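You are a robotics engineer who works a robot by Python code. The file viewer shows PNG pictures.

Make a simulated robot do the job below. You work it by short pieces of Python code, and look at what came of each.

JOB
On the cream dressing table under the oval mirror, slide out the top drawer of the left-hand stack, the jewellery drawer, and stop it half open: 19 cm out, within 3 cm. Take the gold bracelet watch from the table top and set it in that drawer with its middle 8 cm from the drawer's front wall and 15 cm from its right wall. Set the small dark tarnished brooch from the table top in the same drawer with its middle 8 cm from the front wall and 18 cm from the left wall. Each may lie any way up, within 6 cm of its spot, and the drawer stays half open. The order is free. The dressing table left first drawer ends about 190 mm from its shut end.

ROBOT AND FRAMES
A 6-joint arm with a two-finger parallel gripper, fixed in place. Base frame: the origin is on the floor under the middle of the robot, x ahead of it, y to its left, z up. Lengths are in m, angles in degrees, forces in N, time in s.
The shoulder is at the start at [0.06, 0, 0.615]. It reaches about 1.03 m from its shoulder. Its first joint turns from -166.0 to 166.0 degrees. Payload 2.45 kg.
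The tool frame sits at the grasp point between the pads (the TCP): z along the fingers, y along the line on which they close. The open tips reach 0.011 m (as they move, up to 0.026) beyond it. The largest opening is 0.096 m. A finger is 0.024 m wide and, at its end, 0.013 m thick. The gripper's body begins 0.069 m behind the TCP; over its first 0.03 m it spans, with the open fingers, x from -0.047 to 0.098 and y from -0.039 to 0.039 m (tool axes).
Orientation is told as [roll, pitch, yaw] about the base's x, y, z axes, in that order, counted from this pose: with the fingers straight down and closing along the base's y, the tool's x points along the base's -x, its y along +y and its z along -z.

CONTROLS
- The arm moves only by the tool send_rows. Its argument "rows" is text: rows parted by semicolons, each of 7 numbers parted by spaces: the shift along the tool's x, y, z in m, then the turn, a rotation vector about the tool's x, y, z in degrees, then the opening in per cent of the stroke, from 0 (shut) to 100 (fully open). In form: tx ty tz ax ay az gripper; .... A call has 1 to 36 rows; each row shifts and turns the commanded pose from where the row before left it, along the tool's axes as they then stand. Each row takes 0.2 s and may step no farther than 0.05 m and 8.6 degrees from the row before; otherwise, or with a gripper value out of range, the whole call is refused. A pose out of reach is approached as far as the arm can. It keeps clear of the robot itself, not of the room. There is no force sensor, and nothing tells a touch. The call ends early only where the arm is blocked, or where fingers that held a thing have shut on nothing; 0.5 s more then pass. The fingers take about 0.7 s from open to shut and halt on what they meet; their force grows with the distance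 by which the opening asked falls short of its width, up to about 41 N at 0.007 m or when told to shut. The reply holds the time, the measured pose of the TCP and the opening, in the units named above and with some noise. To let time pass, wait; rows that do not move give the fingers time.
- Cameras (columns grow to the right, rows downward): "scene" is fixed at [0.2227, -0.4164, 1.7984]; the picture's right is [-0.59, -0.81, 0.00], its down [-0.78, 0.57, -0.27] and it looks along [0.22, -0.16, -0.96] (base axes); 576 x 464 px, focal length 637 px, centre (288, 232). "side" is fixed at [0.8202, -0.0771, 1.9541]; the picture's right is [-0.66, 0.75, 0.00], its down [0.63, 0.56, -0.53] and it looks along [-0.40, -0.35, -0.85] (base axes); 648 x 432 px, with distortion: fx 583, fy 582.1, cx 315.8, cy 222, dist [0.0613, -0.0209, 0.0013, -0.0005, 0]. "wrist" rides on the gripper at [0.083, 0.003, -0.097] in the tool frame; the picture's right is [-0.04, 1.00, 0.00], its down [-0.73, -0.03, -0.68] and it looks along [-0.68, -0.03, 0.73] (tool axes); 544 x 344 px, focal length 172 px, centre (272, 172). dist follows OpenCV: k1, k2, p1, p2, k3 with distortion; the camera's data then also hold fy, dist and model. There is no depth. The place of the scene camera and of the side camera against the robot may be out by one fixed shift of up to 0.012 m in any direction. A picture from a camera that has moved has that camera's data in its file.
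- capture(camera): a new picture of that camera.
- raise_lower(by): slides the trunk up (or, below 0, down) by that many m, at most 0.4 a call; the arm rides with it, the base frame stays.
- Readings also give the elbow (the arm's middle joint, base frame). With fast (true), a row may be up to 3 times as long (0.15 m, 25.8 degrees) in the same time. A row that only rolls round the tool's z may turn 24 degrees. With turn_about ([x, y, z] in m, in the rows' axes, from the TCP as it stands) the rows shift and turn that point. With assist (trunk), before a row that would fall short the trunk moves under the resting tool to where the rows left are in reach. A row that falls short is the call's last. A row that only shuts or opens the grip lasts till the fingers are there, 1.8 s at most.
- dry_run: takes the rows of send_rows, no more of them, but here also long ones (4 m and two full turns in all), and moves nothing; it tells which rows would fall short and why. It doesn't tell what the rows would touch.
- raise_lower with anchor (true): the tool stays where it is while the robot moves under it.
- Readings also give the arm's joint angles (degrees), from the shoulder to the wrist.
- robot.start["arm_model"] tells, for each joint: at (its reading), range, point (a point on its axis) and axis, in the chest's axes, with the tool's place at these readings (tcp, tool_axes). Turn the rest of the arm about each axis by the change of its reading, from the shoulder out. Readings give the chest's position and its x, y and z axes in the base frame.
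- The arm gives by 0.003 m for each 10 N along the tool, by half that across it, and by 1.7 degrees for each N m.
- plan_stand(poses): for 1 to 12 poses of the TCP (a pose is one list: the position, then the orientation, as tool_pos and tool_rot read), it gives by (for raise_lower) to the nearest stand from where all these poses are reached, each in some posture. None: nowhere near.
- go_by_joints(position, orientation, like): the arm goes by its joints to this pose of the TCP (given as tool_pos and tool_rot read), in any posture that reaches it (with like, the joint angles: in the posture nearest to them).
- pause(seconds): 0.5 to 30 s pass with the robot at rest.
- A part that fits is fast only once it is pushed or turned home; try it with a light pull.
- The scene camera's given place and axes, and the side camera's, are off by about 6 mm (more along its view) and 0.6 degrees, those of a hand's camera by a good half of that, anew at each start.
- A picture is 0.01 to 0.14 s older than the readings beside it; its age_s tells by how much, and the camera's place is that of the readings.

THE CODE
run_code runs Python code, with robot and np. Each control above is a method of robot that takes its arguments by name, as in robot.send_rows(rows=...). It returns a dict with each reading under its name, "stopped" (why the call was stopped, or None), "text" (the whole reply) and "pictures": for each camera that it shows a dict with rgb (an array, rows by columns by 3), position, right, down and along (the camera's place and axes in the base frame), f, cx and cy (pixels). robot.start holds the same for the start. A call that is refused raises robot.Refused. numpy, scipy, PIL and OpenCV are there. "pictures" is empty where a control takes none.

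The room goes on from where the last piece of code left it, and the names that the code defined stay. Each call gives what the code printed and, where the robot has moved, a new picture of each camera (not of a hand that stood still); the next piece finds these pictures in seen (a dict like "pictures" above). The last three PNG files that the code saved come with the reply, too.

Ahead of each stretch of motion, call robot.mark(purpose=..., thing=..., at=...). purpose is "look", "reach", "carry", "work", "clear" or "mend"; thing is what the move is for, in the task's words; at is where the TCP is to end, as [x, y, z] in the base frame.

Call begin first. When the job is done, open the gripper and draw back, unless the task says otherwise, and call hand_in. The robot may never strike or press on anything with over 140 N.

Request:
begin()

```text
The code runs in /workdir/runs/start0.
clock: 0.0
tool_pos: [-0.0576, -0.3636, 0.9976]
tool_rot: [0.0, 0.0, -0.1]
grip_width: 0.0963
joint angles: [107.9, 0.7, 0.0, 65.9, 0.0, 113.3, -107.9]
elbow: [0.0467, -0.0464, 1.0283]
trunk travel left (down, up): [-0.15, 0.0]
chest position: [0.0006, -0.0008, 0.6142]
chest axes: [[1.0, 0.0, 0.0], [0.0, 1.0, 0.0001], [0.0, -0.0001, 1.0]]
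at 0 s; pictures: scene, wrist, side
```

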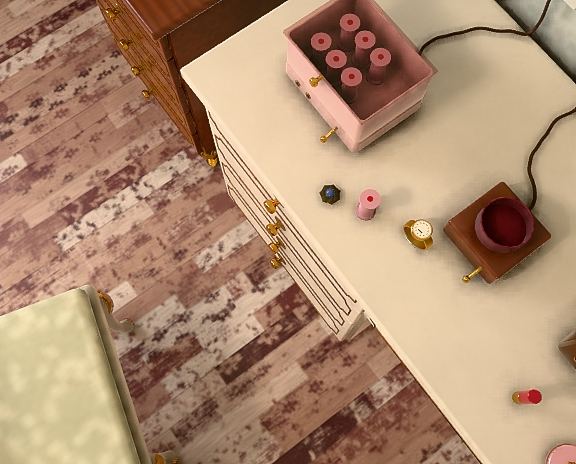

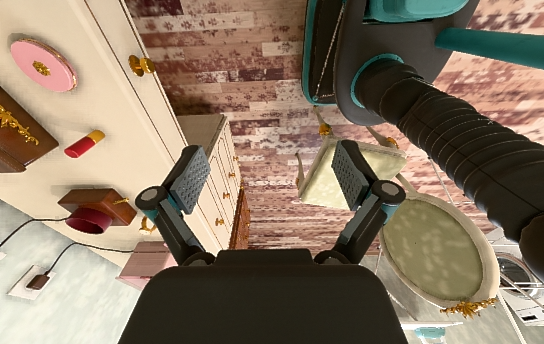

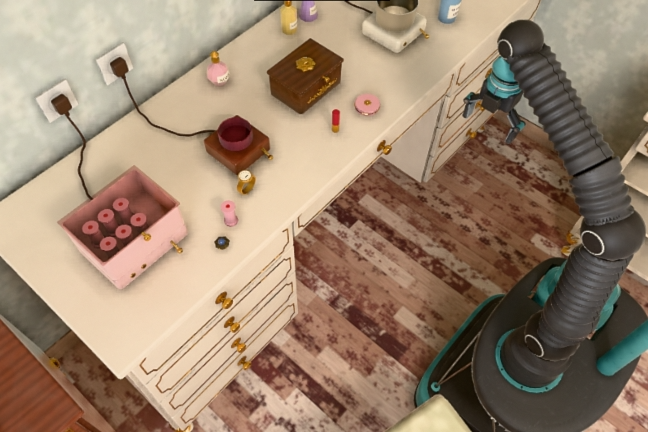

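```python
import numpy as np, cv2
from PIL import Image
s=robot.start
print({k:v for k,v in s.items() if k not in('pictures',)})
for k,p in s['pictures'].items():
    print(k,{a:b for a,b in p.items() if a!='rgb'})
def save(p,name,box=None,z=3):
    im=p['rgb']
    if box: im=im[box[1]:box[3],box[0]:box[2]]
    im=cv2.resize(np.ascontiguousarray(im),None,fx=z,fy=z,interpolation=cv2.INTER_CUBIC)
    Image.fromarray(im).save(name)
P0=s['pictures']
save(P0['scene'],'a.png',z=2.5);save(P0['side'],'b.png',z=2.5);save(P0['wrist'],'c.png',z=2.5)
```

```text
{'stopped': None, 'text': 'clock: 0.0\ntool_pos: [-0.0576, -0.3636, 0.9976]\ntool_rot: [0.0, 0.0, -0.1]\ngrip_width: 0.0963\njoint angles: [107.9, 0.7, 0.0, 65.9, 0.0, 113.3, -107.9]\nelbow: [0.0467, -0.0464, 1.0283]\ntrunk travel left (down, up): [-0.15, 0.0]\nchest position: [0.0006, -0.0008, 0.6142]\nchest axes: [[1.0, 0.0, 0.0], [0.0, 1.0, 0.0001], [0.0, -0.0001, 1.0]]', 'clock': 0.0, 'tool_pos': [-0.0576, -0.3636, 0.9976], 'tool_rot': [0.0, 0.0, -0.1], 'grip_width': 0.0963, 'joint angles': [107.9, 0.7, 0.0, 65.9, 0.0, 113.3, -107.9], 'elbow': [0.0467, -0.0464, 1.0283], 'trunk travel left (down, up)': [-0.15, 0.0], 'chest position': [0.0006, -0.0008, 0.6142], 'chest axes': [[1.0, 0.0, 0.0], [0.0, 1.0, 0.0001], [0.0, -0.0001, 1.0]], 'arm_model': {'at': [107.94, 0.75, 0.0, 65.92, -0.01, 113.33, -107.94], 'range': [[-164.0, 164.0], [-84.0, 118.0], [0.0, 0.0], [2.0, 147.0], [-164.0, 164.0], [-115.0, 115.0], [-172.0, 172.0]], 'point': [[0.06, 0.0, -0.1749], [0.06, 0.0, 0.0001], [0.0595, -0.0015, 0.1249], [0.046, -0.0432, 0.4155], [0.0162, -0.1355, 0.501], [-0.0577, -0.3636, 0.6044], [-0.0577, -0.3636, 0.5344]], 'axis': [[0.0, -0.0001, -1.0], [0.9514, -0.308, 0.0], [0.0, 0.0, 0.0], [0.9514, -0.308, 0.0], [-0.2828, -0.8736, 0.3961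], [0.9514, -0.308, -0.0001], [-0.0001, -0.0001, -1.0]], 'slides': [False, False, False, False, False, False, False], 'tcp': [-0.0577, -0.3636, 0.3828], 'tool_axes': [[-1.0, 0.0001, 0.0001], [0.0001, 1.0, -0.0001], [-0.0001, -0.0001, -1.0]]}}
scene {'position': array([ 0.2227, -0.4164,  1.7984]), 'right': array([-0.5874, -0.8093,  0.    ]), 'down': array([-0.7801,  0.5662, -0.2661]), 'along': array([ 0.2153, -0.1563, -0.964 ]), 'f': 637.4, 'cx': 288.0, 'cy': 232.0, 'age_s': 0.037}
wrist {'position': array([-0.1408, -0.3604,  1.0928]), 'right': array([4.020e-02, 9.992e-01, 4.000e-04]), 'down': array([ 0.7339, -0.0298,  0.6785]), 'along': array([ 0.678 , -0.0269, -0.7346]), 'f': 172.1, 'cx': 272.0, 'cy': 172.0, 'age_s': 0.021}
side {'position': array([ 0.8202, -0.0771,  1.9541]), 'right': array([-0.662 ,  0.7495,  0.    ]), 'down': array([ 0.6345,  0.5604, -0.5323]), 'along': array([-0.399 , -0.3524, -0.8465]), 'f': 583.0, 'cx': 315.8, 'cy': 222.0, 'fy': 582.1, 'dist': array([ 0.0613, -0.0209,  0.0013, -0.0005,  0.    ]), 'model': 'radial', 'age_s': 0.029}
at 0 s; pictures: a.png, b.png, c.png
```

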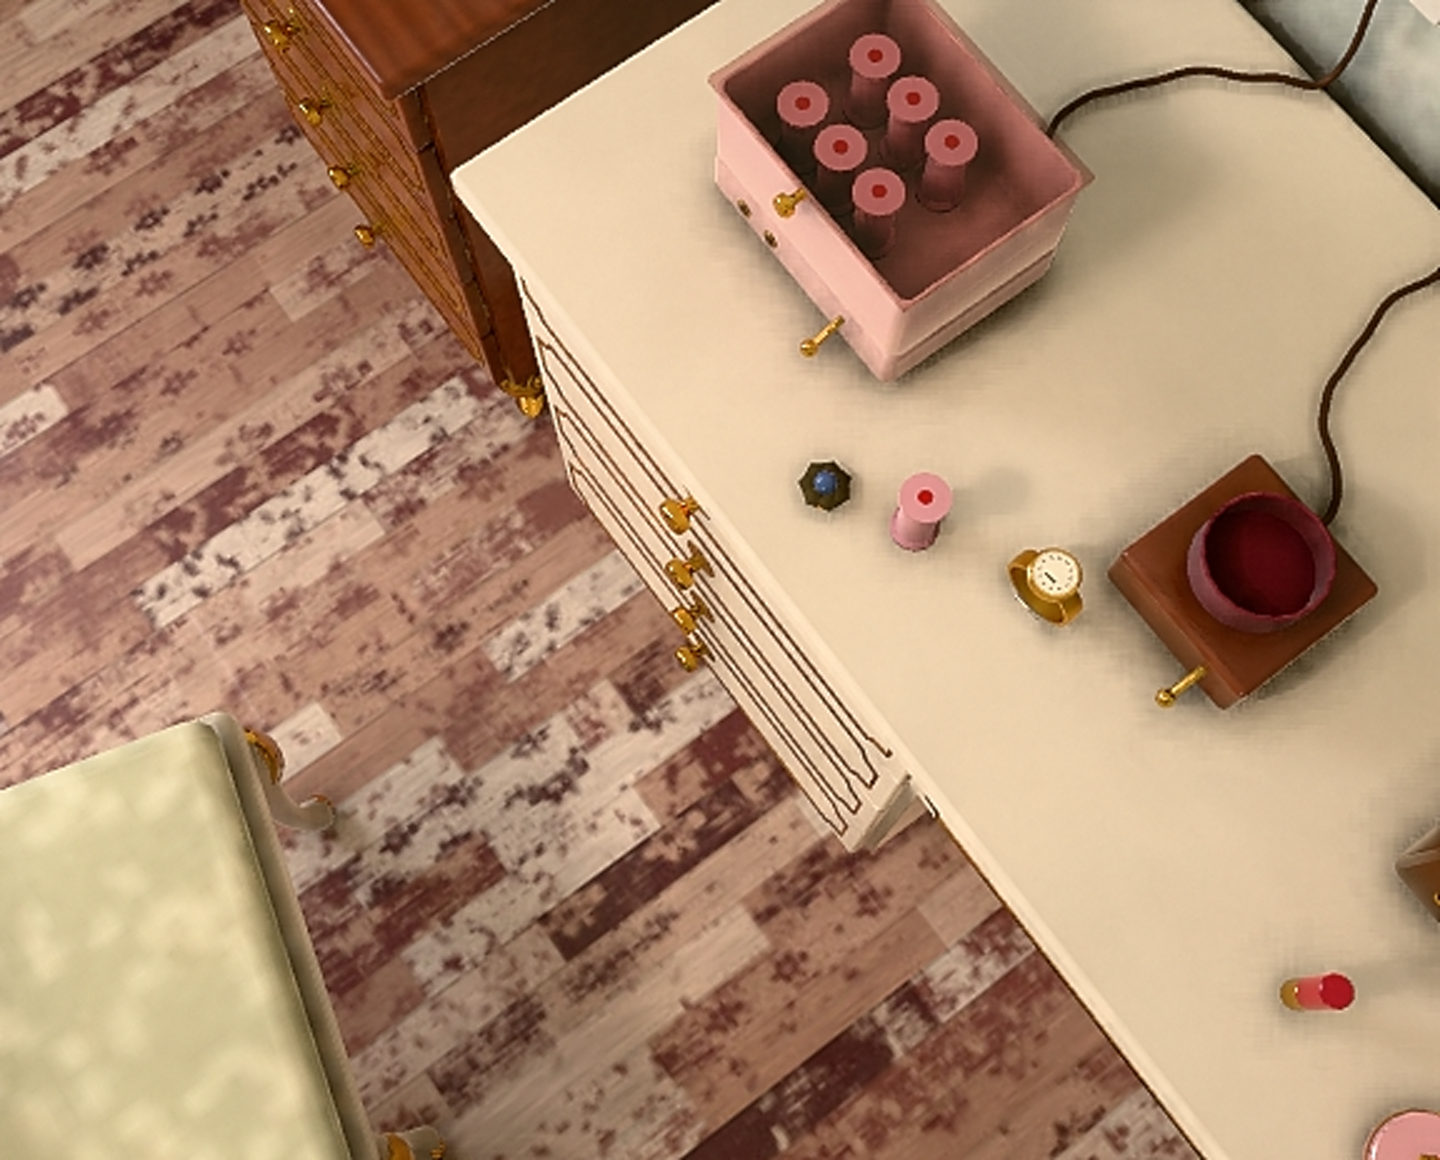

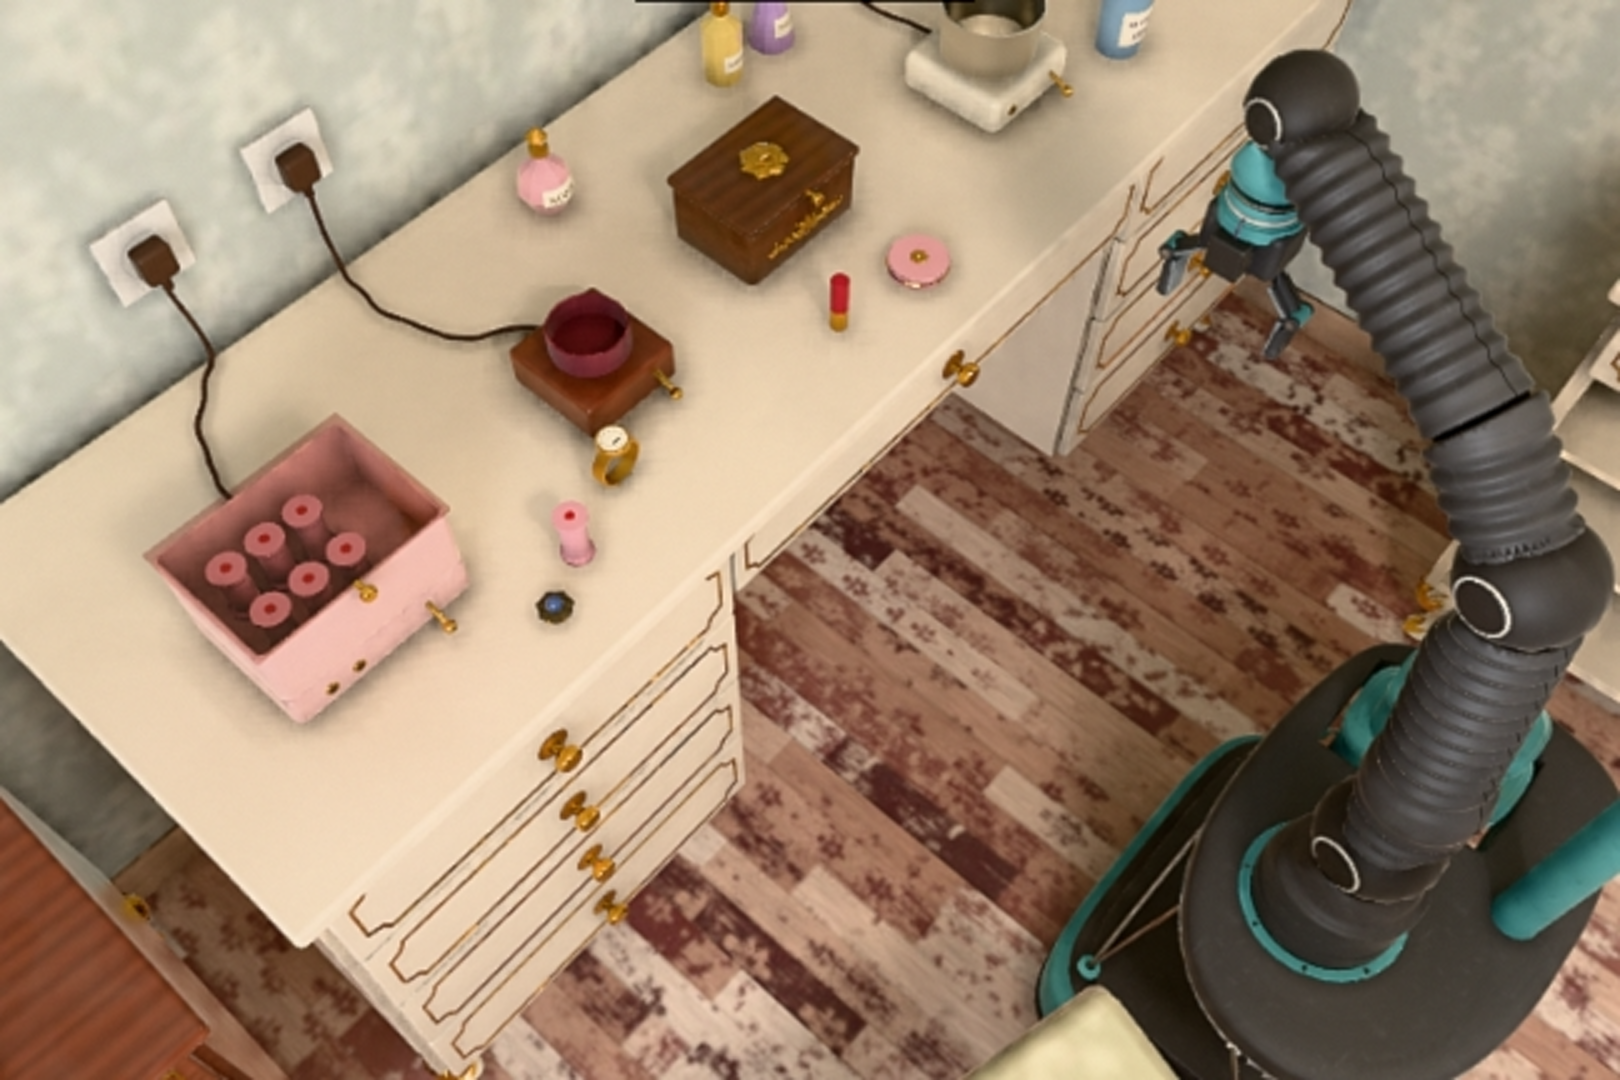

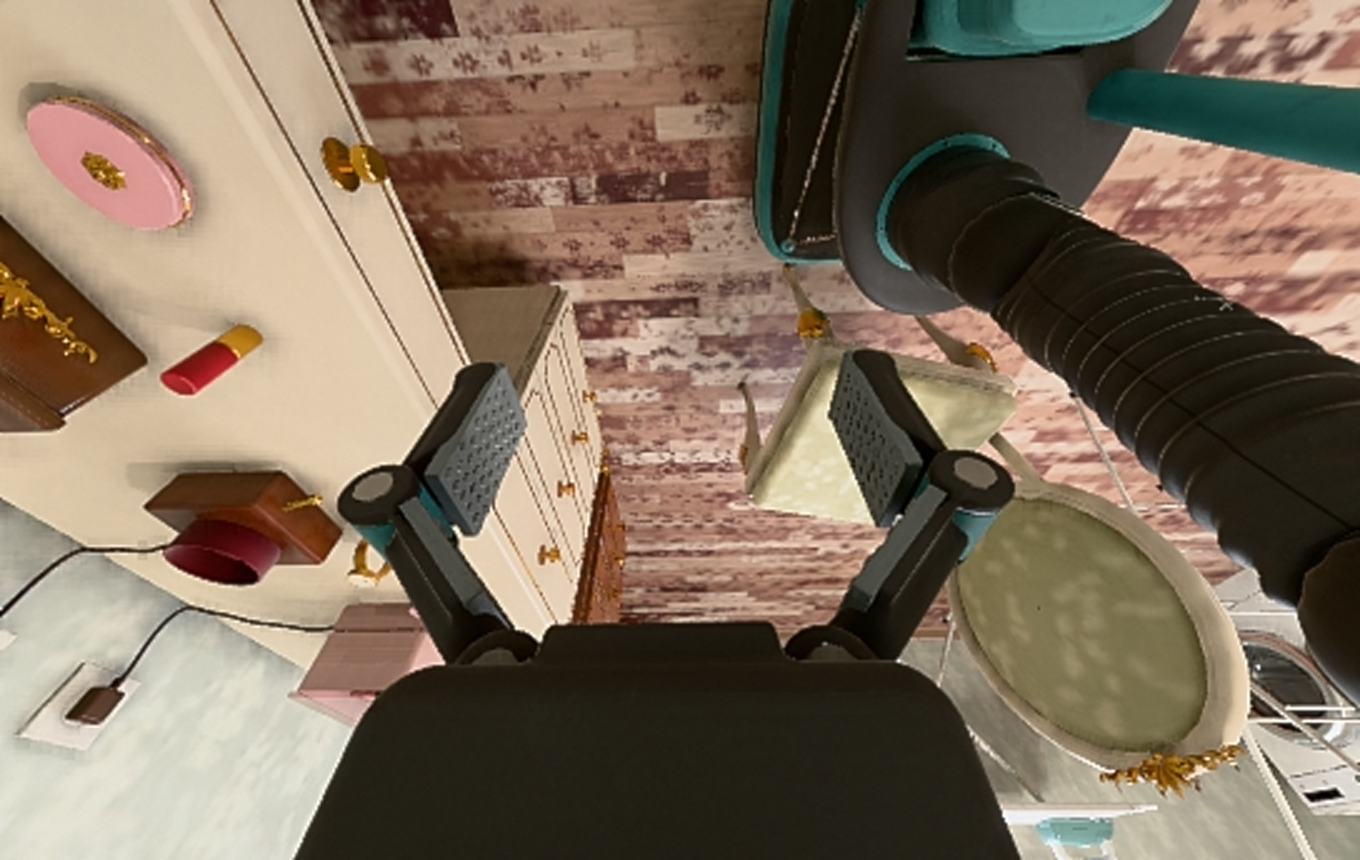

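```python
def ray(p,u,v):
    fy=p.get('fy',p['f'])
    if p.get('dist') is not None:
        K=np.array([[p['f'],0,p['cx']],[0,fy,p['cy']],[0,0,1]])
        x,y=cv2.undistortPoints(np.array([[[u,v]]],float),K,np.array(p['dist']))[0,0]
    else:
        x,y=(u-p['cx'])/p['f'],(v-p['cy'])/fy
    d=np.array(p['along'])+x*np.array(p['right'])+y*np.array(p['down'])
    return np.array(p['position'],float),d/np.linalg.norm(d)
def proj(p,X):
    d=np.array(X)-p['position']
    c=np.array([d@p['right'],d@p['down'],d@p['along']])
    x,y=c[0]/c[2],c[1]/c[2]
    if p.get('dist') is not None:
        k1,k2,p1,p2,k3=p['dist'];r=x*x+y*y;g=1+k1*r+k2*r*r+k3*r**3
        x,y=x*g+2*p1*x*y+p2*(r+2*x*x),y*g+p1*(r+2*y*y)+2*p2*x*y
    return np.array([p['cx']+p['f']*x,p['cy']+p.get('fy',p['f'])*y])
def tri(*obs):
    A=np.zeros((3,3));b=np.zeros(3);R=[]
    for p,u,v in obs:
        o,d=ray(p,u,v);M=np.eye(3)-np.outer(d,d);A+=M;b+=M@o;R.append((o,M))
    X=np.linalg.solve(A,b)
    return X.round(4),[round(float(np.linalg.norm(M@(X-o))),4) for o,M in R]
def onz(p,u,v,z):
    o,d=ray(p,u,v);return (o+d*(z-o[2])/d[2]).round(4)
def grid(p,name,box,z=8,step=10,pts=()):
    im=np.ascontiguousarray(p['rgb'][box[1]:box[3],box[0]:box[2]])
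    im=cv2.resize(im,None,fx=z,fy=z,interpolation=cv2.INTER_CUBIC)
    # continuous coordinates: pixel i spans i..i+1
    for u in range((box[0]//step+1)*step,box[2],step):
        x=int((u-box[0])*z);cv2.line(im,(x,0),(x,10),(0,0,255),1);cv2.putText(im,str(u),(x-12,22),0,0.4,(0,0,255),1)
        for v in range((box[1]//step+1)*step,box[3],step):
            cv2.circle(im,(x,int((v-box[1])*z)),1,(0,120,255),-1)
    for v in range((box[1]//step+1)*step,box[3],step):
        y=int((v-box[1])*z);cv2.line(im,(0,y),(10,y),(0,0,255),1);cv2.putText(im,str(v),(12,y+4),0,0.4,(0,0,255),1)
    for X in pts:
        u,v=proj(p,X);cv2.drawMarker(im,(int((u-box[0])*z),int((v-box[1])*z)),(0,255,0),cv2.MARKER_CROSS,10,1)
    Image.fromarray(im).save(name)
grid(P0['scene'],'a.png',(250,160,450,280),7)
grid(P0['side'],'b.png',(180,150,320,330),7)
grid(P0['wrist'],'c.png',(110,140,260,270),8)
```

```text
at 0 s; pictures: a.png, b.png, c.png
```

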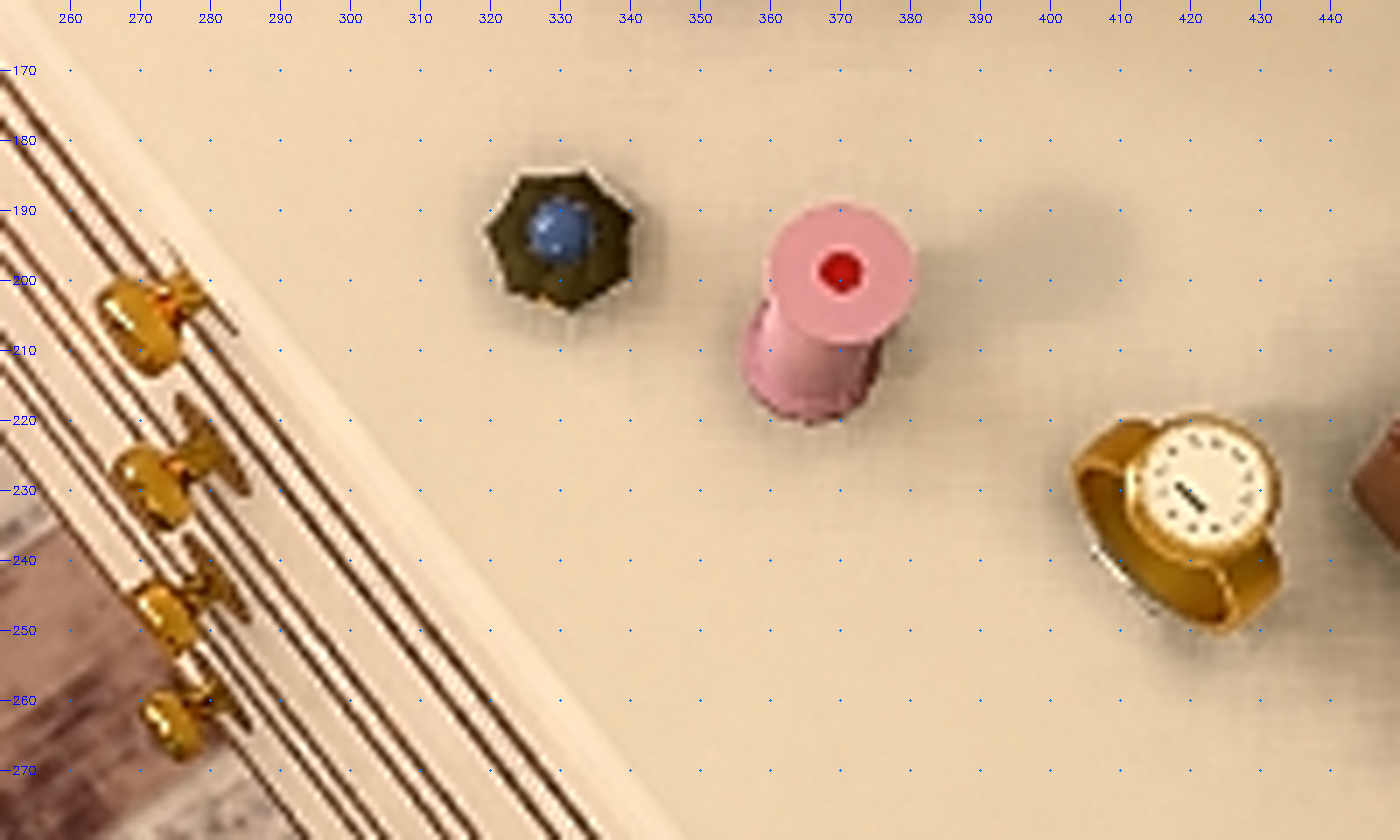

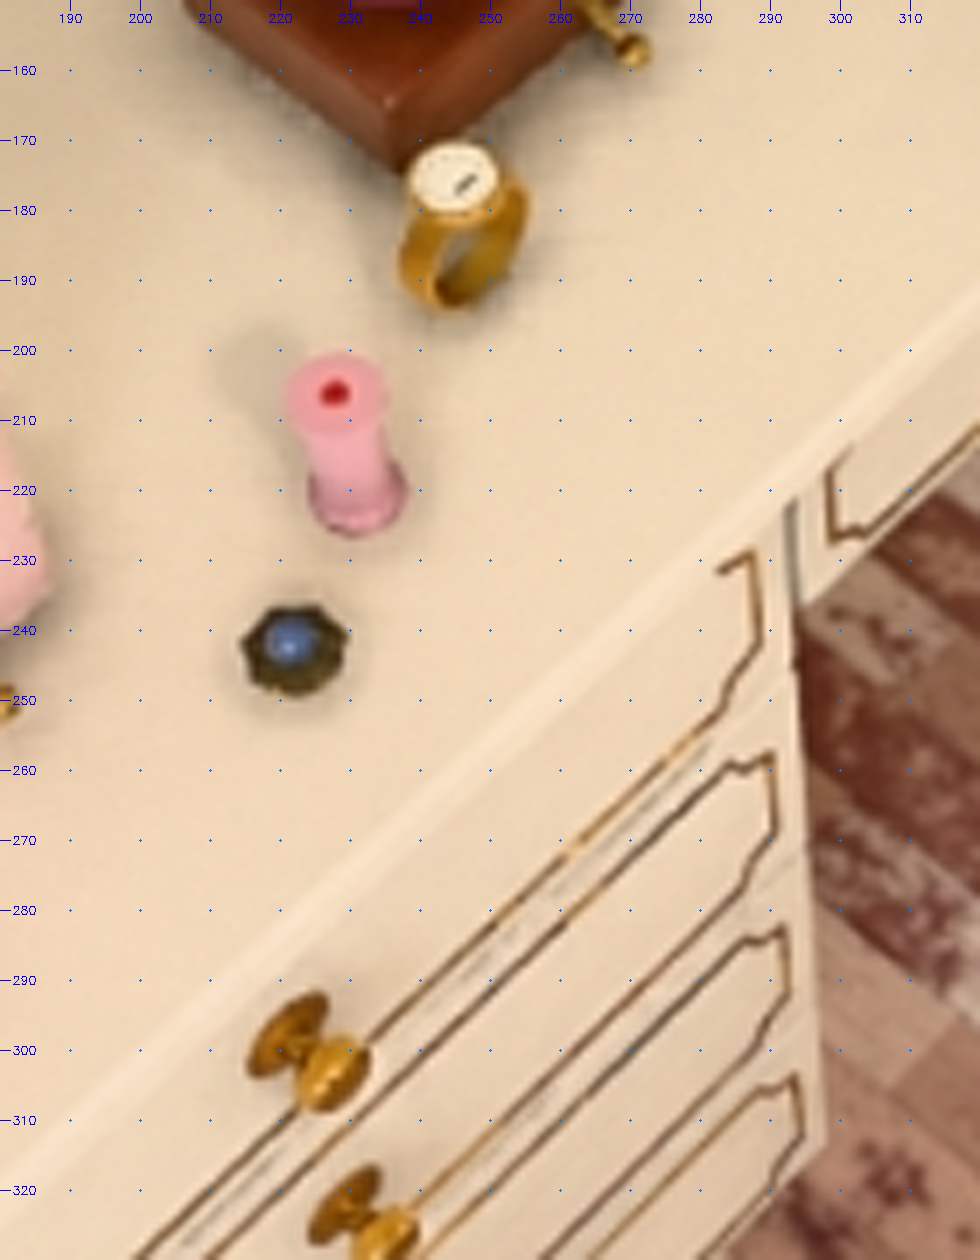

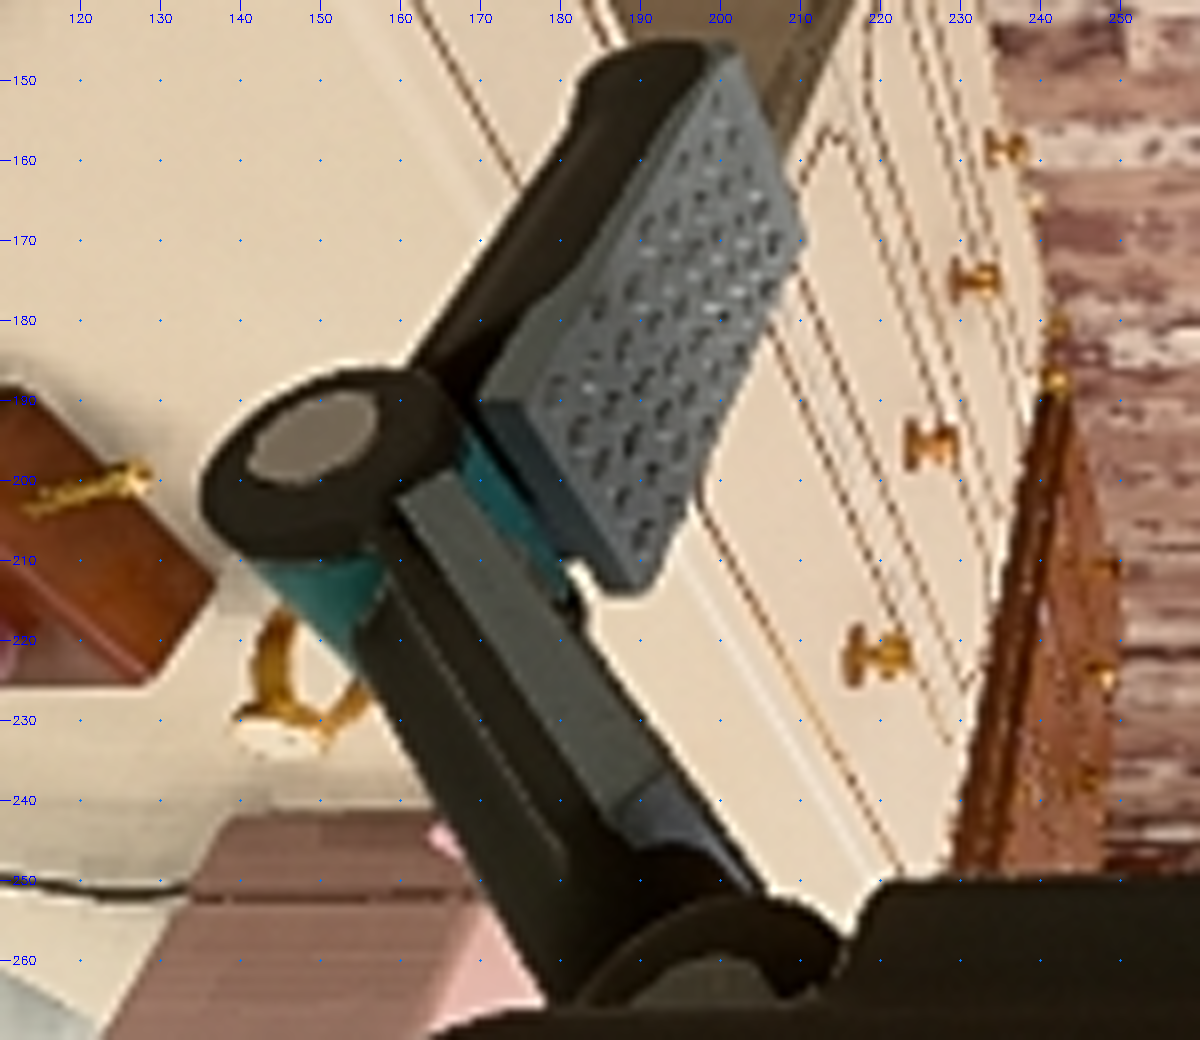

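```python
sc,sd,wr=P0['scene'],P0['side'],P0['wrist']
F={
'knob1':((269.8,206.3),(227.5,303.3),(222,221.7)),
'knob2':((271.5,229.5),(235,327),(228,195.7)),
'knob3':((273.5,248.3),(240.8,347.7),(233.5,175)),
'knob4':((274.7,263.5),(246.3,365.2),(237,158.5)),
'brooch':((330,192.8),(221.5,241.3),None),
'roller':((370.1,198.8),(227.8,206.2),None),
'rollerbase':((366,211),(231,220.5),None),
'watchface':((421.8,229.3),(244.8,175.3),(145.3,232.3)),
'winderlever':((466,279),(270.3,157),(127,199.7)),
'rollerlever':((323.2,139.2),(180,250.2),None),
'liptop':((535,396.3),(336,111.2),(71,153.3)),
'corner':((181,70.5),(121,378),None),
'boxcorner':((362,123),(180,204),None),
'boxcorner2':((283.5,32),(103,266),None),
'midknob':(None,(387,149.8),(147.5,65)),
'compact':(None,(367.4,102.6),(41,68)),
}
for k,(a,b,c) in F.items():
    o=[(p,*x) for p,x in zip((sc,sd,wr),(a,b,c)) if x]
    print(k,tri(*o), tri(*o[:2]) if len(o)==3 else '')
```

```text
knob1 (array([ 0.5296, -0.6062,  0.6837]), [0.0074, 0.0053, 0.0031]) (array([ 0.5302, -0.6016,  0.6959]), [0.0053, 0.0053])
knob2 (array([ 0.5282, -0.6055,  0.537 ]), [0.0088, 0.0056, 0.004]) (array([ 0.5289, -0.6006,  0.5494]), [0.0064, 0.0064])
knob3 (array([ 0.5279, -0.6046,  0.3858]), [0.0087, 0.0077, 0.002]) (array([ 0.5283, -0.6017,  0.3953]), [0.0079, 0.0079])
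knob4 (array([ 0.5267, -0.6049,  0.2358]), [0.0103, 0.0076, 0.0036]) (array([ 0.5274, -0.6011,  0.2459]), [0.0086, 0.0086])
brooch (array([ 0.4594, -0.6757,  0.8086]), [0.0043, 0.0043]) 
roller (array([ 0.4026, -0.7065,  0.8585]), [0.0033, 0.0033]) 
rollerbase (array([ 0.4019, -0.7073,  0.7961]), [0.0037, 0.0037]) 
watchface (array([ 0.3138, -0.746 ,  0.8457]), [0.0054, 0.0044, 0.0025]) (array([ 0.3168, -0.7392,  0.8599]), [0.0027, 0.0027])
winderlever (array([ 0.213 , -0.7637,  0.8052]), [0.0047, 0.0042, 0.0022]) (array([ 0.2173, -0.7569,  0.8203]), [0.002, 0.002])
rollerlever (array([ 0.5391, -0.7213,  0.8192]), [0.0052, 0.0052]) 
liptop (array([ 0.0238, -0.7135,  0.8545]), [0.0038, 0.0034, 0.0019]) (array([ 0.0305, -0.7077,  0.8691]), [0.0003, 0.0003])
corner (array([ 0.8036, -0.6062,  0.7858]), [0.0052, 0.0052]) 
boxcorner (array([ 0.4909, -0.7491,  0.9241]), [0.0024, 0.0024]) 
boxcorner2 (array([ 0.6882, -0.7486,  0.9218]), [0.0054, 0.0054]) 
midknob (array([-0.0757, -0.6074,  0.7018]), [0.0002, 0.0002]) 
compact (array([-0.0954, -0.7019,  0.8038]), [0.0005, 0.0005])
at 0 s; pictures: none, as the robot has not moved
```

```python
from scipy.spatial.transform import Rotation as Ro, Slerp
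from scipy.optimize import least_squares
print('seat corner',tri((sc,85,289),(sd,440,396),(wr,331,141)))
for uv in [(331,141),(302,201),(406,160)]: print(onz(wr,*uv,0.47))
for uv in [(465,310),(400,190)]:
    o,d=ray(wr,*uv); print([ (o+d*t).round(2) for t in (0.9,1.0,1.1,1.2)])
print('winder corner',tri((sc,444,227),(sd,236,164),(wr,128,225)))
print('winder cup',tri((sc,506,221),(sd,235,129)))
AM=s['arm_model']
R0=np.diag([-1.,1,-1])
def Rrpy(r): return Ro.from_euler('xyz',r,degrees=True).as_matrix()@R0
def rpy(R): return Ro.from_matrix(R@R0.T).as_euler('xyz',degrees=True)
chest=np.array(s['chest position'])
def fk(q,pts=False):
    R=np.eye(3);t=np.zeros(3);out=[]
    for i in range(7):
        a=np.array(AM['axis'][i]);p=np.array(AM['point'][i])
        out.append(R@p+t+chest)
        if np.linalg.norm(a)<.5: continue
        Ri=Ro.from_rotvec(a/np.linalg.norm(a)*np.radians(q[i]-AM['at'][i])).as_matrix()
        t=t+R@(p-Ri@p);R=R@Ri
    X=R@np.array(AM['tcp'])+t+chest; Rt=R@np.array(AM['tool_axes']).T
    return (X,Rt,out) if pts else (X,Rt)
def ik(X,R,q0):
    idx=[0,1,3,4,5,6]
    def f(v):
        q=np.zeros(7);q[idx]=v;x,r=fk(q)
        return np.r_[(x-X)*10,Ro.from_matrix(r@R.T).as_rotvec()]
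    r=least_squares(f,np.array(q0)[idx]);q=np.zeros(7);q[idx]=r.x
    return q,r.cost
def Rx(a): return Ro.from_euler('x',a,degrees=True).as_matrix()
def Rz(a): return Ro.from_euler('z',a,degrees=True).as_matrix()
X0=np.array(s['tool_pos']);q0=np.array(s['joint angles'])
for nm,R in dict(B15=Rx(-75)@Rz(90)@R0,A30=Rx(-60)@Rz(-90)@R0,C0=Rx(-90)@R0,C10=Rx(-80)@R0).items():
    print(nm,R[:,2].round(2),R[:,0].round(2),rpy(R).round(1))
    sl=Slerp([0,1],Ro.from_matrix([R0,R]));q=q0
    X1=np.array([.53,-.595,.685])-0.1*R[:,2]
    for t in np.linspace(0,1,11):
        q,c=ik(X0+(X1-X0)*t,sl(t).as_matrix(),q)
        if round(t*10)%2==0: print('  ',q.round(0),round(c,6))
    for y in(-.595,-.405,-.36):
        q,c=ik(np.array([.53,y,.685]),R,q);print('  y',y,q.round(0),round(c,6),fk(q,True)[2][5].round(2),fk(q,True)[2][3].round(2))
```

```text
seat corner (array([ 0.408 , -0.1594,  0.5564]), [0.2334, 0.0843, 0.1693])
[ 0.266 -0.127  0.47 ]
[ 0.6713 -0.2175  0.47  ]
[0.3836 0.2397 0.47  ]
[array([0.55, 0.2 , 0.99]), array([0.63, 0.27, 0.98]), array([0.71, 0.33, 0.97]), array([0.78, 0.39, 0.96])]
[array([0.42, 0.15, 0.62]), array([0.49, 0.21, 0.56]), array([0.55, 0.27, 0.51]), array([0.61, 0.32, 0.46])]
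winder corner (array([ 0.2965, -0.7895,  0.8319]), [0.0127, 0.0081, 0.0064])
winder cup (array([ 0.2496, -0.8367,  0.8911]), [0.0014, 0.0014])
B15 [ 0.   -0.97 -0.26] [-0.   -0.26  0.97] [-0. 75. 90.]
   [ 108.    1.    0.   66.   -0.  113. -108.] 0.0
   [  84.   -9.    0.   86.  -11.   90. -100.] 0.0
   [ 61.  -9.   0.  99. -29.  74. -88.] 0.0
   [ 45.  -1.   0. 106. -50.  63. -74.] 0.0
   [ 36.  11.   0. 106. -73.  57. -62.] 0.0
   [ 31.  26.   0. 101. -97.  56. -55.] 0.0
  y -0.595 [  39.   35.    0.   91. -101.   50.  -56.] 0.0 [ 0.53 -0.38  0.74] [ 0.27 -0.17  0.93]
  y -0.405 [ 22.  23.   0. 111. -94.  64. -48.] 0.0 [ 0.53 -0.19  0.74] [ 0.25 -0.08  0.98]
  y -0.36 [ 17.  22.   0. 113. -91.  67. -47.] 0.0 [ 0.53 -0.15  0.74] [ 0.24 -0.06  0.99]
A30 [ 0.   -0.87 -0.5 ] [-0.    0.5  -0.87] [ -0. -60. -90.]
   [ 108.    1.    0.   66.   -0.  113. -108.] 0.0
   [ 95.  -7.   0.  83.   9.  94. -77.] 0.0
   [ 78. -11.   0.  98.   8.  68. -47.] 0.0
   [ 60.  -7.   0. 106. -10.  44.  -4.] 0.0
   [ 44.   5.   0. 106. -49.  36.  57.] 0.0
   [ 34.  24.   0.  93. -72.  49. 100.] 0.0
  y -0.595 [ 41.  33.   0.  85. -75.  43. 100.] 0.0 [ 0.53 -0.4   0.8 ] [ 0.26 -0.17  0.94]
  y -0.405 [ 24.  20.   0. 106. -76.  54. 115.] 0.0 [ 0.53 -0.21  0.8 ] [ 0.23 -0.08  0.99]
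  y -0.36 [ 20.  18.   0. 109. -75.  58. 118.] 0.0 [ 0.53 -0.17  0.8 ] [ 0.22 -0.06  1.  ]
C0 [ 0. -1. -0.] [-1.  0.  0.] [-90.   0.   0.]
   [ 108.    1.    0.   66.   -0.  113. -108.] 0.0
   [ 90. -12.   0.  90.   0.  84. -90.] 0.0
   [ 68. -16.   0. 108. -16.  55. -63.] 0.0
   [ 48.  -9.   0. 118. -57.  40. -13.] 0.0
   [ 36.   9.   0. 118. -97.  51.  34.] 0.0
   [  30.   32.    0.  106. -113.   70.   52.] 0.0
  y -0.595 [  38.   38.    0.   94. -118.   63.   50.] 0.0 [ 0.53 -0.37  0.69] [ 0.29 -0.18  0.92]
  y -0.405 [  21.   28.    0.  113. -107.   77.   54.] 0.0 [ 0.53 -0.18  0.69] [ 0.28 -0.09  0.96]
  y -0.36 [  16.   27.    0.  116. -103.   80.   54.] 0.0 [ 0.53 -0.14  0.69] [ 0.28 -0.06  0.97]
C10 [ 0.   -0.98 -0.17] [-1.  0.  0.] [-80.   0.   0.]
   [ 108.    1.    0.   66.   -0.  113. -108.] 0.0
   [ 90. -11.   0.  88.   0.  86. -90.] 0.0
   [ 69. -14.   0. 104. -13.  60. -65.] 0.0
   [ 50.  -8.   0. 113. -44.  44. -26.] 0.0
   [ 38.   7.   0. 114. -82.  46.  19.] 0.0
   [  31.   28.    0.  103. -103.   61.   42.] 0.0
  y -0.595 [  39.   36.    0.   93. -108.   54.   40.] 0.0 [ 0.53 -0.38  0.72] [ 0.27 -0.17  0.93]
  y -0.405 [ 22.  25.   0. 112. -99.  68.  46.] 0.0 [ 0.53 -0.19  0.72] [ 0.26 -0.08  0.97]
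  y -0.36 [ 17.  23.   0. 114. -96.  71.  47.] 0.0 [ 0.53 -0.14  0.72] [ 0.25 -0.06  0.98]
at 0 s; pictures: none, as the robot has not moved
```

```python
CMD={'X':np.array(s['tool_pos']),'R':Rrpy(s['tool_rot']),'g':100.,'q':q0}
def bez(P,t):
    P=[np.array(p,float) for p in P]
    while len(P)>1: P=[a+(b-a)*t for a,b in zip(P,P[1:])]
    return P[0]
def sstep(t,a=0,b=1):
    t=np.clip((t-a)/(b-a),0,1);return t*t*(3-2*t)
def plan(ctrl,R1=None,g1=None,vmax=0.042,wmax=7.5,rwin=(0,1),gwin=(0,1),nmin=3,start=None,curve=None):
    st=start or CMD
    R1=st['R'] if R1 is None else R1; g1=st['g'] if g1 is None else g1
    T=np.linspace(0,1,400)
    C=np.array([bez([st['X']]+list(ctrl),t) for t in T]) if curve is None else curve
    L=np.r_[0,np.cumsum(np.linalg.norm(np.diff(C,axis=0),axis=1))];u=L/max(L[-1],1e-9)
    rv=Ro.from_matrix(st['R'].T@R1).as_rotvec()
    fr=u if rwin==(0,1) else sstep(u,*rwin)
    cost=np.r_[0,np.cumsum(((np.diff(L)/vmax)**4+(np.diff(fr)*np.degrees(np.linalg.norm(rv))/wmax)**4)**.25)]
    N=cost[-1]; ramp=min(2.5,max(N,1)); n=max(nmin,int(np.ceil(N+ramp)))
    tt=np.arange(n)+.5; w=np.minimum(1,np.minimum(tt,n-tt)/ramp); cs=np.cumsum(w)/w.sum()*N
    out=[]
    for c in cs:
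        X=np.array([np.interp(c,cost,C[:,k]) for k in range(3)])
        out.append((X,st['R']@Ro.from_rotvec(rv*np.interp(c,cost,fr)).as_matrix(),st['g']+(g1-st['g'])*sstep(np.interp(c,cost,u),*gwin)))
    return out
def torows(poses):
    X,R=CMD['X'],CMD['R'];rows=[]
    for X1,R1,g in poses:
        d=R.T@(X1-X);a=np.degrees(Ro.from_matrix(R.T@R1).as_rotvec())
        assert np.linalg.norm(d)<=.05 and np.linalg.norm(a)<=8.6,(d,a)
        rows.append('%.5f %.5f %.5f %.4f %.4f %.4f %.1f'%(*d,*a,g));X,R=X1,R1
    return '; '.join(rows)
def show(poses,every=1):
    q=CMD['q']
    for i,(X,R,g) in enumerate(poses):
        q,c=ik(X,R,q)
        if i%every==0 or i==len(poses)-1: print(i,X.round(3),R[:,2].round(2),round(g),q.round(0),'' if c<1e-6 else 'NO IK')
def go(poses,**kw):
    r=robot.send_rows(rows=torows(poses),**kw)
    CMD['X'],CMD['R'],CMD['g']=poses[-1];CMD['q']=np.array(r['joint angles'])
    print(r['text']);print('stopped',r['stopped'],'err',(np.array(r['tool_pos'])-CMD['X']).round(4),np.degrees(Ro.from_matrix(Rrpy(r['tool_rot'])@CMD['R'].T).as_rotvec()).round(2))
    return r
RK=Rx(-75)@Rz(90)@R0
K=np.array([.5296,-.605,.686])
pre=K-0.085*RK[:,2]
p1=plan([[.22,-.40,.92],pre-0.13*RK[:,2],pre],RK,62)
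show(p1)
print(robot.dry_run(rows=torows(p1))['text'])
```

```text
0 [-0.051 -0.364  0.996] [-0.01 -0.01 -1.  ] 100 [ 107.   -0.    0.   67.   -0.  112. -108.] 
1 [-0.03  -0.367  0.99 ] [-0.04 -0.04 -1.  ] 100 [ 103.   -2.    0.   70.   -2.  109. -107.] 
2 [ 0.004 -0.371  0.979] [-0.09 -0.1  -0.99] 99 [  96.   -5.    0.   76.   -4.  103. -104.] 
3 [ 0.038 -0.375  0.968] [-0.13 -0.16 -0.98] 98 [  89.   -8.    0.   80.   -8.   98. -102.] 
4 [ 0.071 -0.378  0.956] [-0.17 -0.22 -0.96] 96 [ 82.  -9.   0.  84. -11.  94. -98.] 
5 [ 0.105 -0.382  0.943] [-0.2  -0.28 -0.94] 94 [ 75. -10.   0.  88. -15.  89. -95.] 
6 [ 0.138 -0.385  0.93 ] [-0.23 -0.34 -0.91] 92 [ 68. -11.   0.  91. -20.  86. -91.] 
7 [ 0.171 -0.388  0.916] [-0.25 -0.4  -0.88] 89 [ 61. -11.   0.  94. -25.  82. -87.] 
8 [ 0.204 -0.392  0.902] [-0.26 -0.47 -0.85] 87 [ 55. -10.   0.  97. -29.  79. -84.] 
9 [ 0.236 -0.395  0.887] [-0.27 -0.53 -0.81] 84 [ 50.  -8.   0.  99. -34.  76. -80.] 
10 [ 0.268 -0.399  0.872] [-0.28 -0.59 -0.76] 81 [ 45.  -6.   0. 101. -39.  74. -77.] 
11 [ 0.3   -0.404  0.857] [-0.27 -0.64 -0.72] 78 [ 41.  -4.   0. 102. -44.  72. -74.] 
12 [ 0.332 -0.408  0.84 ] [-0.26 -0.7  -0.67] 75 [ 38.  -1.   0. 103. -50.  69. -71.] 
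13 [ 0.363 -0.414  0.824] [-0.25 -0.75 -0.62] 73 [ 35.   2.   0. 104. -55.  67. -68.] 
14 [ 0.394 -0.421  0.807] [-0.23 -0.79 -0.57] 70 [ 32.   6.   0. 104. -60.  66. -66.] 
15 [ 0.425 -0.429  0.789] [-0.2  -0.84 -0.51] 68 [ 31.   9.   0. 104. -66.  64. -64.] 
16 [ 0.454 -0.439  0.772] [-0.17 -0.87 -0.46] 66 [ 30.  13.   0. 103. -72.  62. -62.] 
17 [ 0.482 -0.453  0.753] [-0.13 -0.91 -0.4 ] 64 [ 29.  17.   0. 103. -78.  61. -60.] 
18 [ 0.506 -0.471  0.735] [-0.09 -0.93 -0.35] 63 [ 30.  22.   0. 101. -84.  59. -58.] 
19 [ 0.524 -0.497  0.718] [-0.04 -0.95 -0.3 ] 62 [ 31.  25.   0. 100. -91.  57. -57.] 
20 [ 0.529 -0.516  0.71 ] [-0.01 -0.96 -0.27] 62 [ 33.  27.   0.  99. -96.  55. -56.] 
21 [ 0.53  -0.523  0.708] [-0.   -0.97 -0.26] 62 [ 33.  28.   0.  99. -98.  55. -55.] 
every row is in reach
at 0 s; pictures: scene, wrist, side
```

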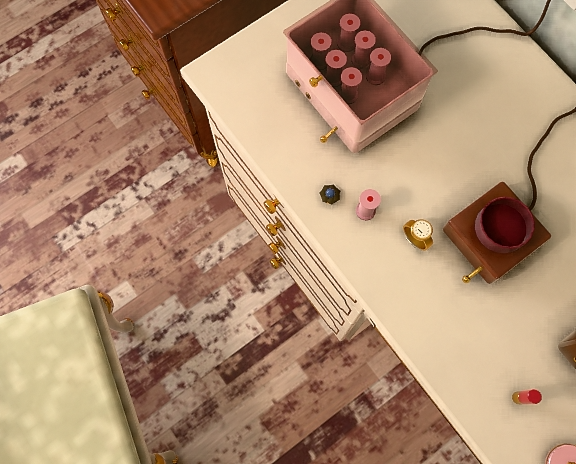

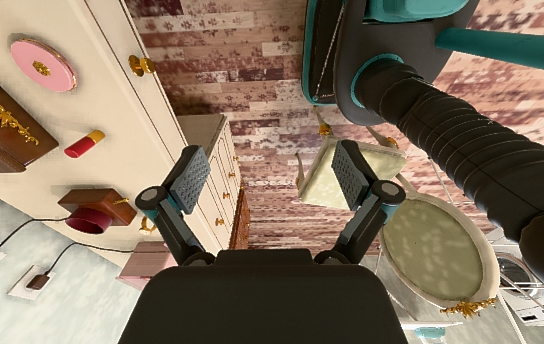

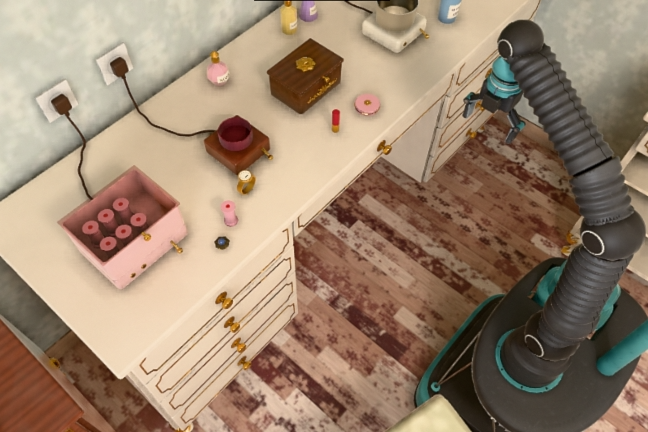

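```python
robot.mark(purpose="reach",thing="knob of the top drawer of the left-hand stack",at=[0.53,-0.595,0.688])
r=go(p1)
```

```text
clock: 4.8
tool_pos: [0.5289, -0.521, 0.7064]
tool_rot: [0.1, 75.0, 90.2]
grip_width: 0.0599
joint angles: [33.2, 28.0, 0.0, 99.1, -98.0, 54.5, -55.0]
elbow: [0.2551, -0.1236, 0.9659]
joints allow a turn about the tool's z of: [220.0, -110.0]
trunk travel left (down, up): [-0.15, 0.0]
chest position: [0.0006, -0.0008, 0.6142]
chest axes: [[1.0, 0.0, -0.0001], [0.0, 1.0, 0.0001], [0.0001, -0.0001, 1.0]]
stopped None err [-0.0007  0.0019 -0.0016] [-0.    0.03  0.1 ]
at 5 s; pictures: scene, wrist, side
```

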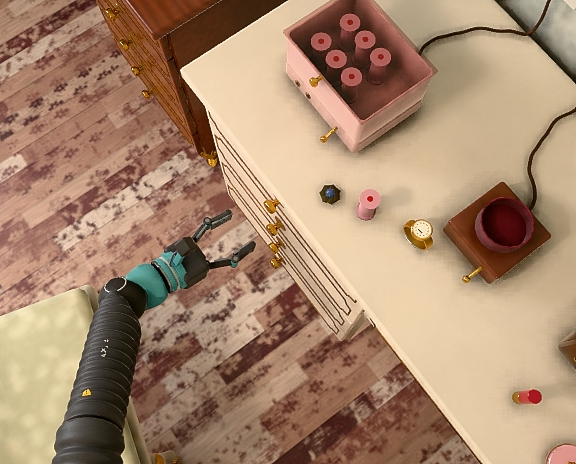

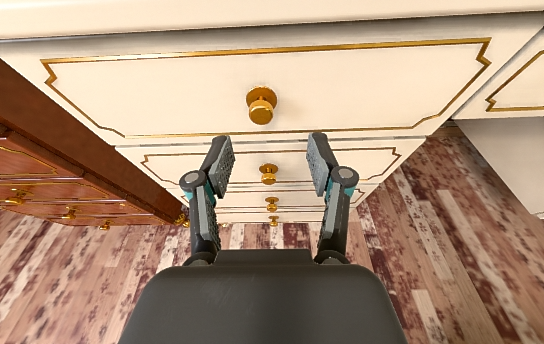

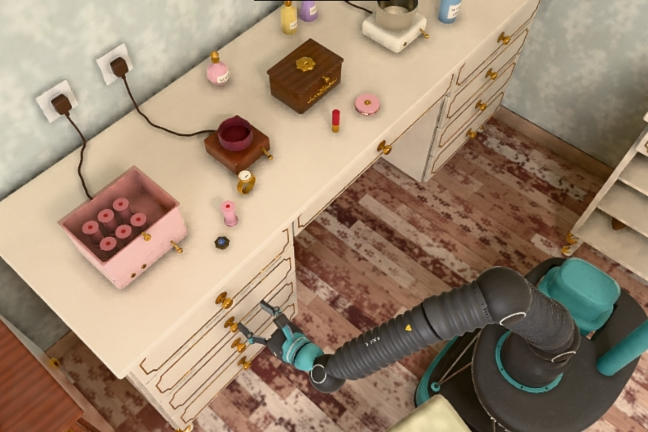

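```python
P1=dict(seen);r1=r
print({a:b for a,b in P1['wrist'].items() if a!='rgb'})
grid(P1['wrist'],'a.png',(190,70,370,240),7)
Xm=np.array(r['tool_pos']);Rm=Rrpy(r['tool_rot'])
tips=[Xm+Rm@np.array([0,sg*0.0365,0.021]) for sg in(1,-1)]
grid(P1['scene'],'b.png',(170,180,300,290),9,pts=tips)
grid(P1['side'],'c.png',(200,280,320,380),9,pts=tips)
```

```text
{'position': array([ 0.5268, -0.4487,  0.8115]), 'right': array([-0.9992,  0.008 , -0.0384]), 'down': array([ 0.0272,  0.8456, -0.5331]), 'along': array([ 0.0282, -0.5337, -0.8452]), 'f': 172.1, 'cx': 272.0, 'cy': 172.0, 'age_s': 0.014}
at 5 s; pictures: a.png, b.png, c.png
```

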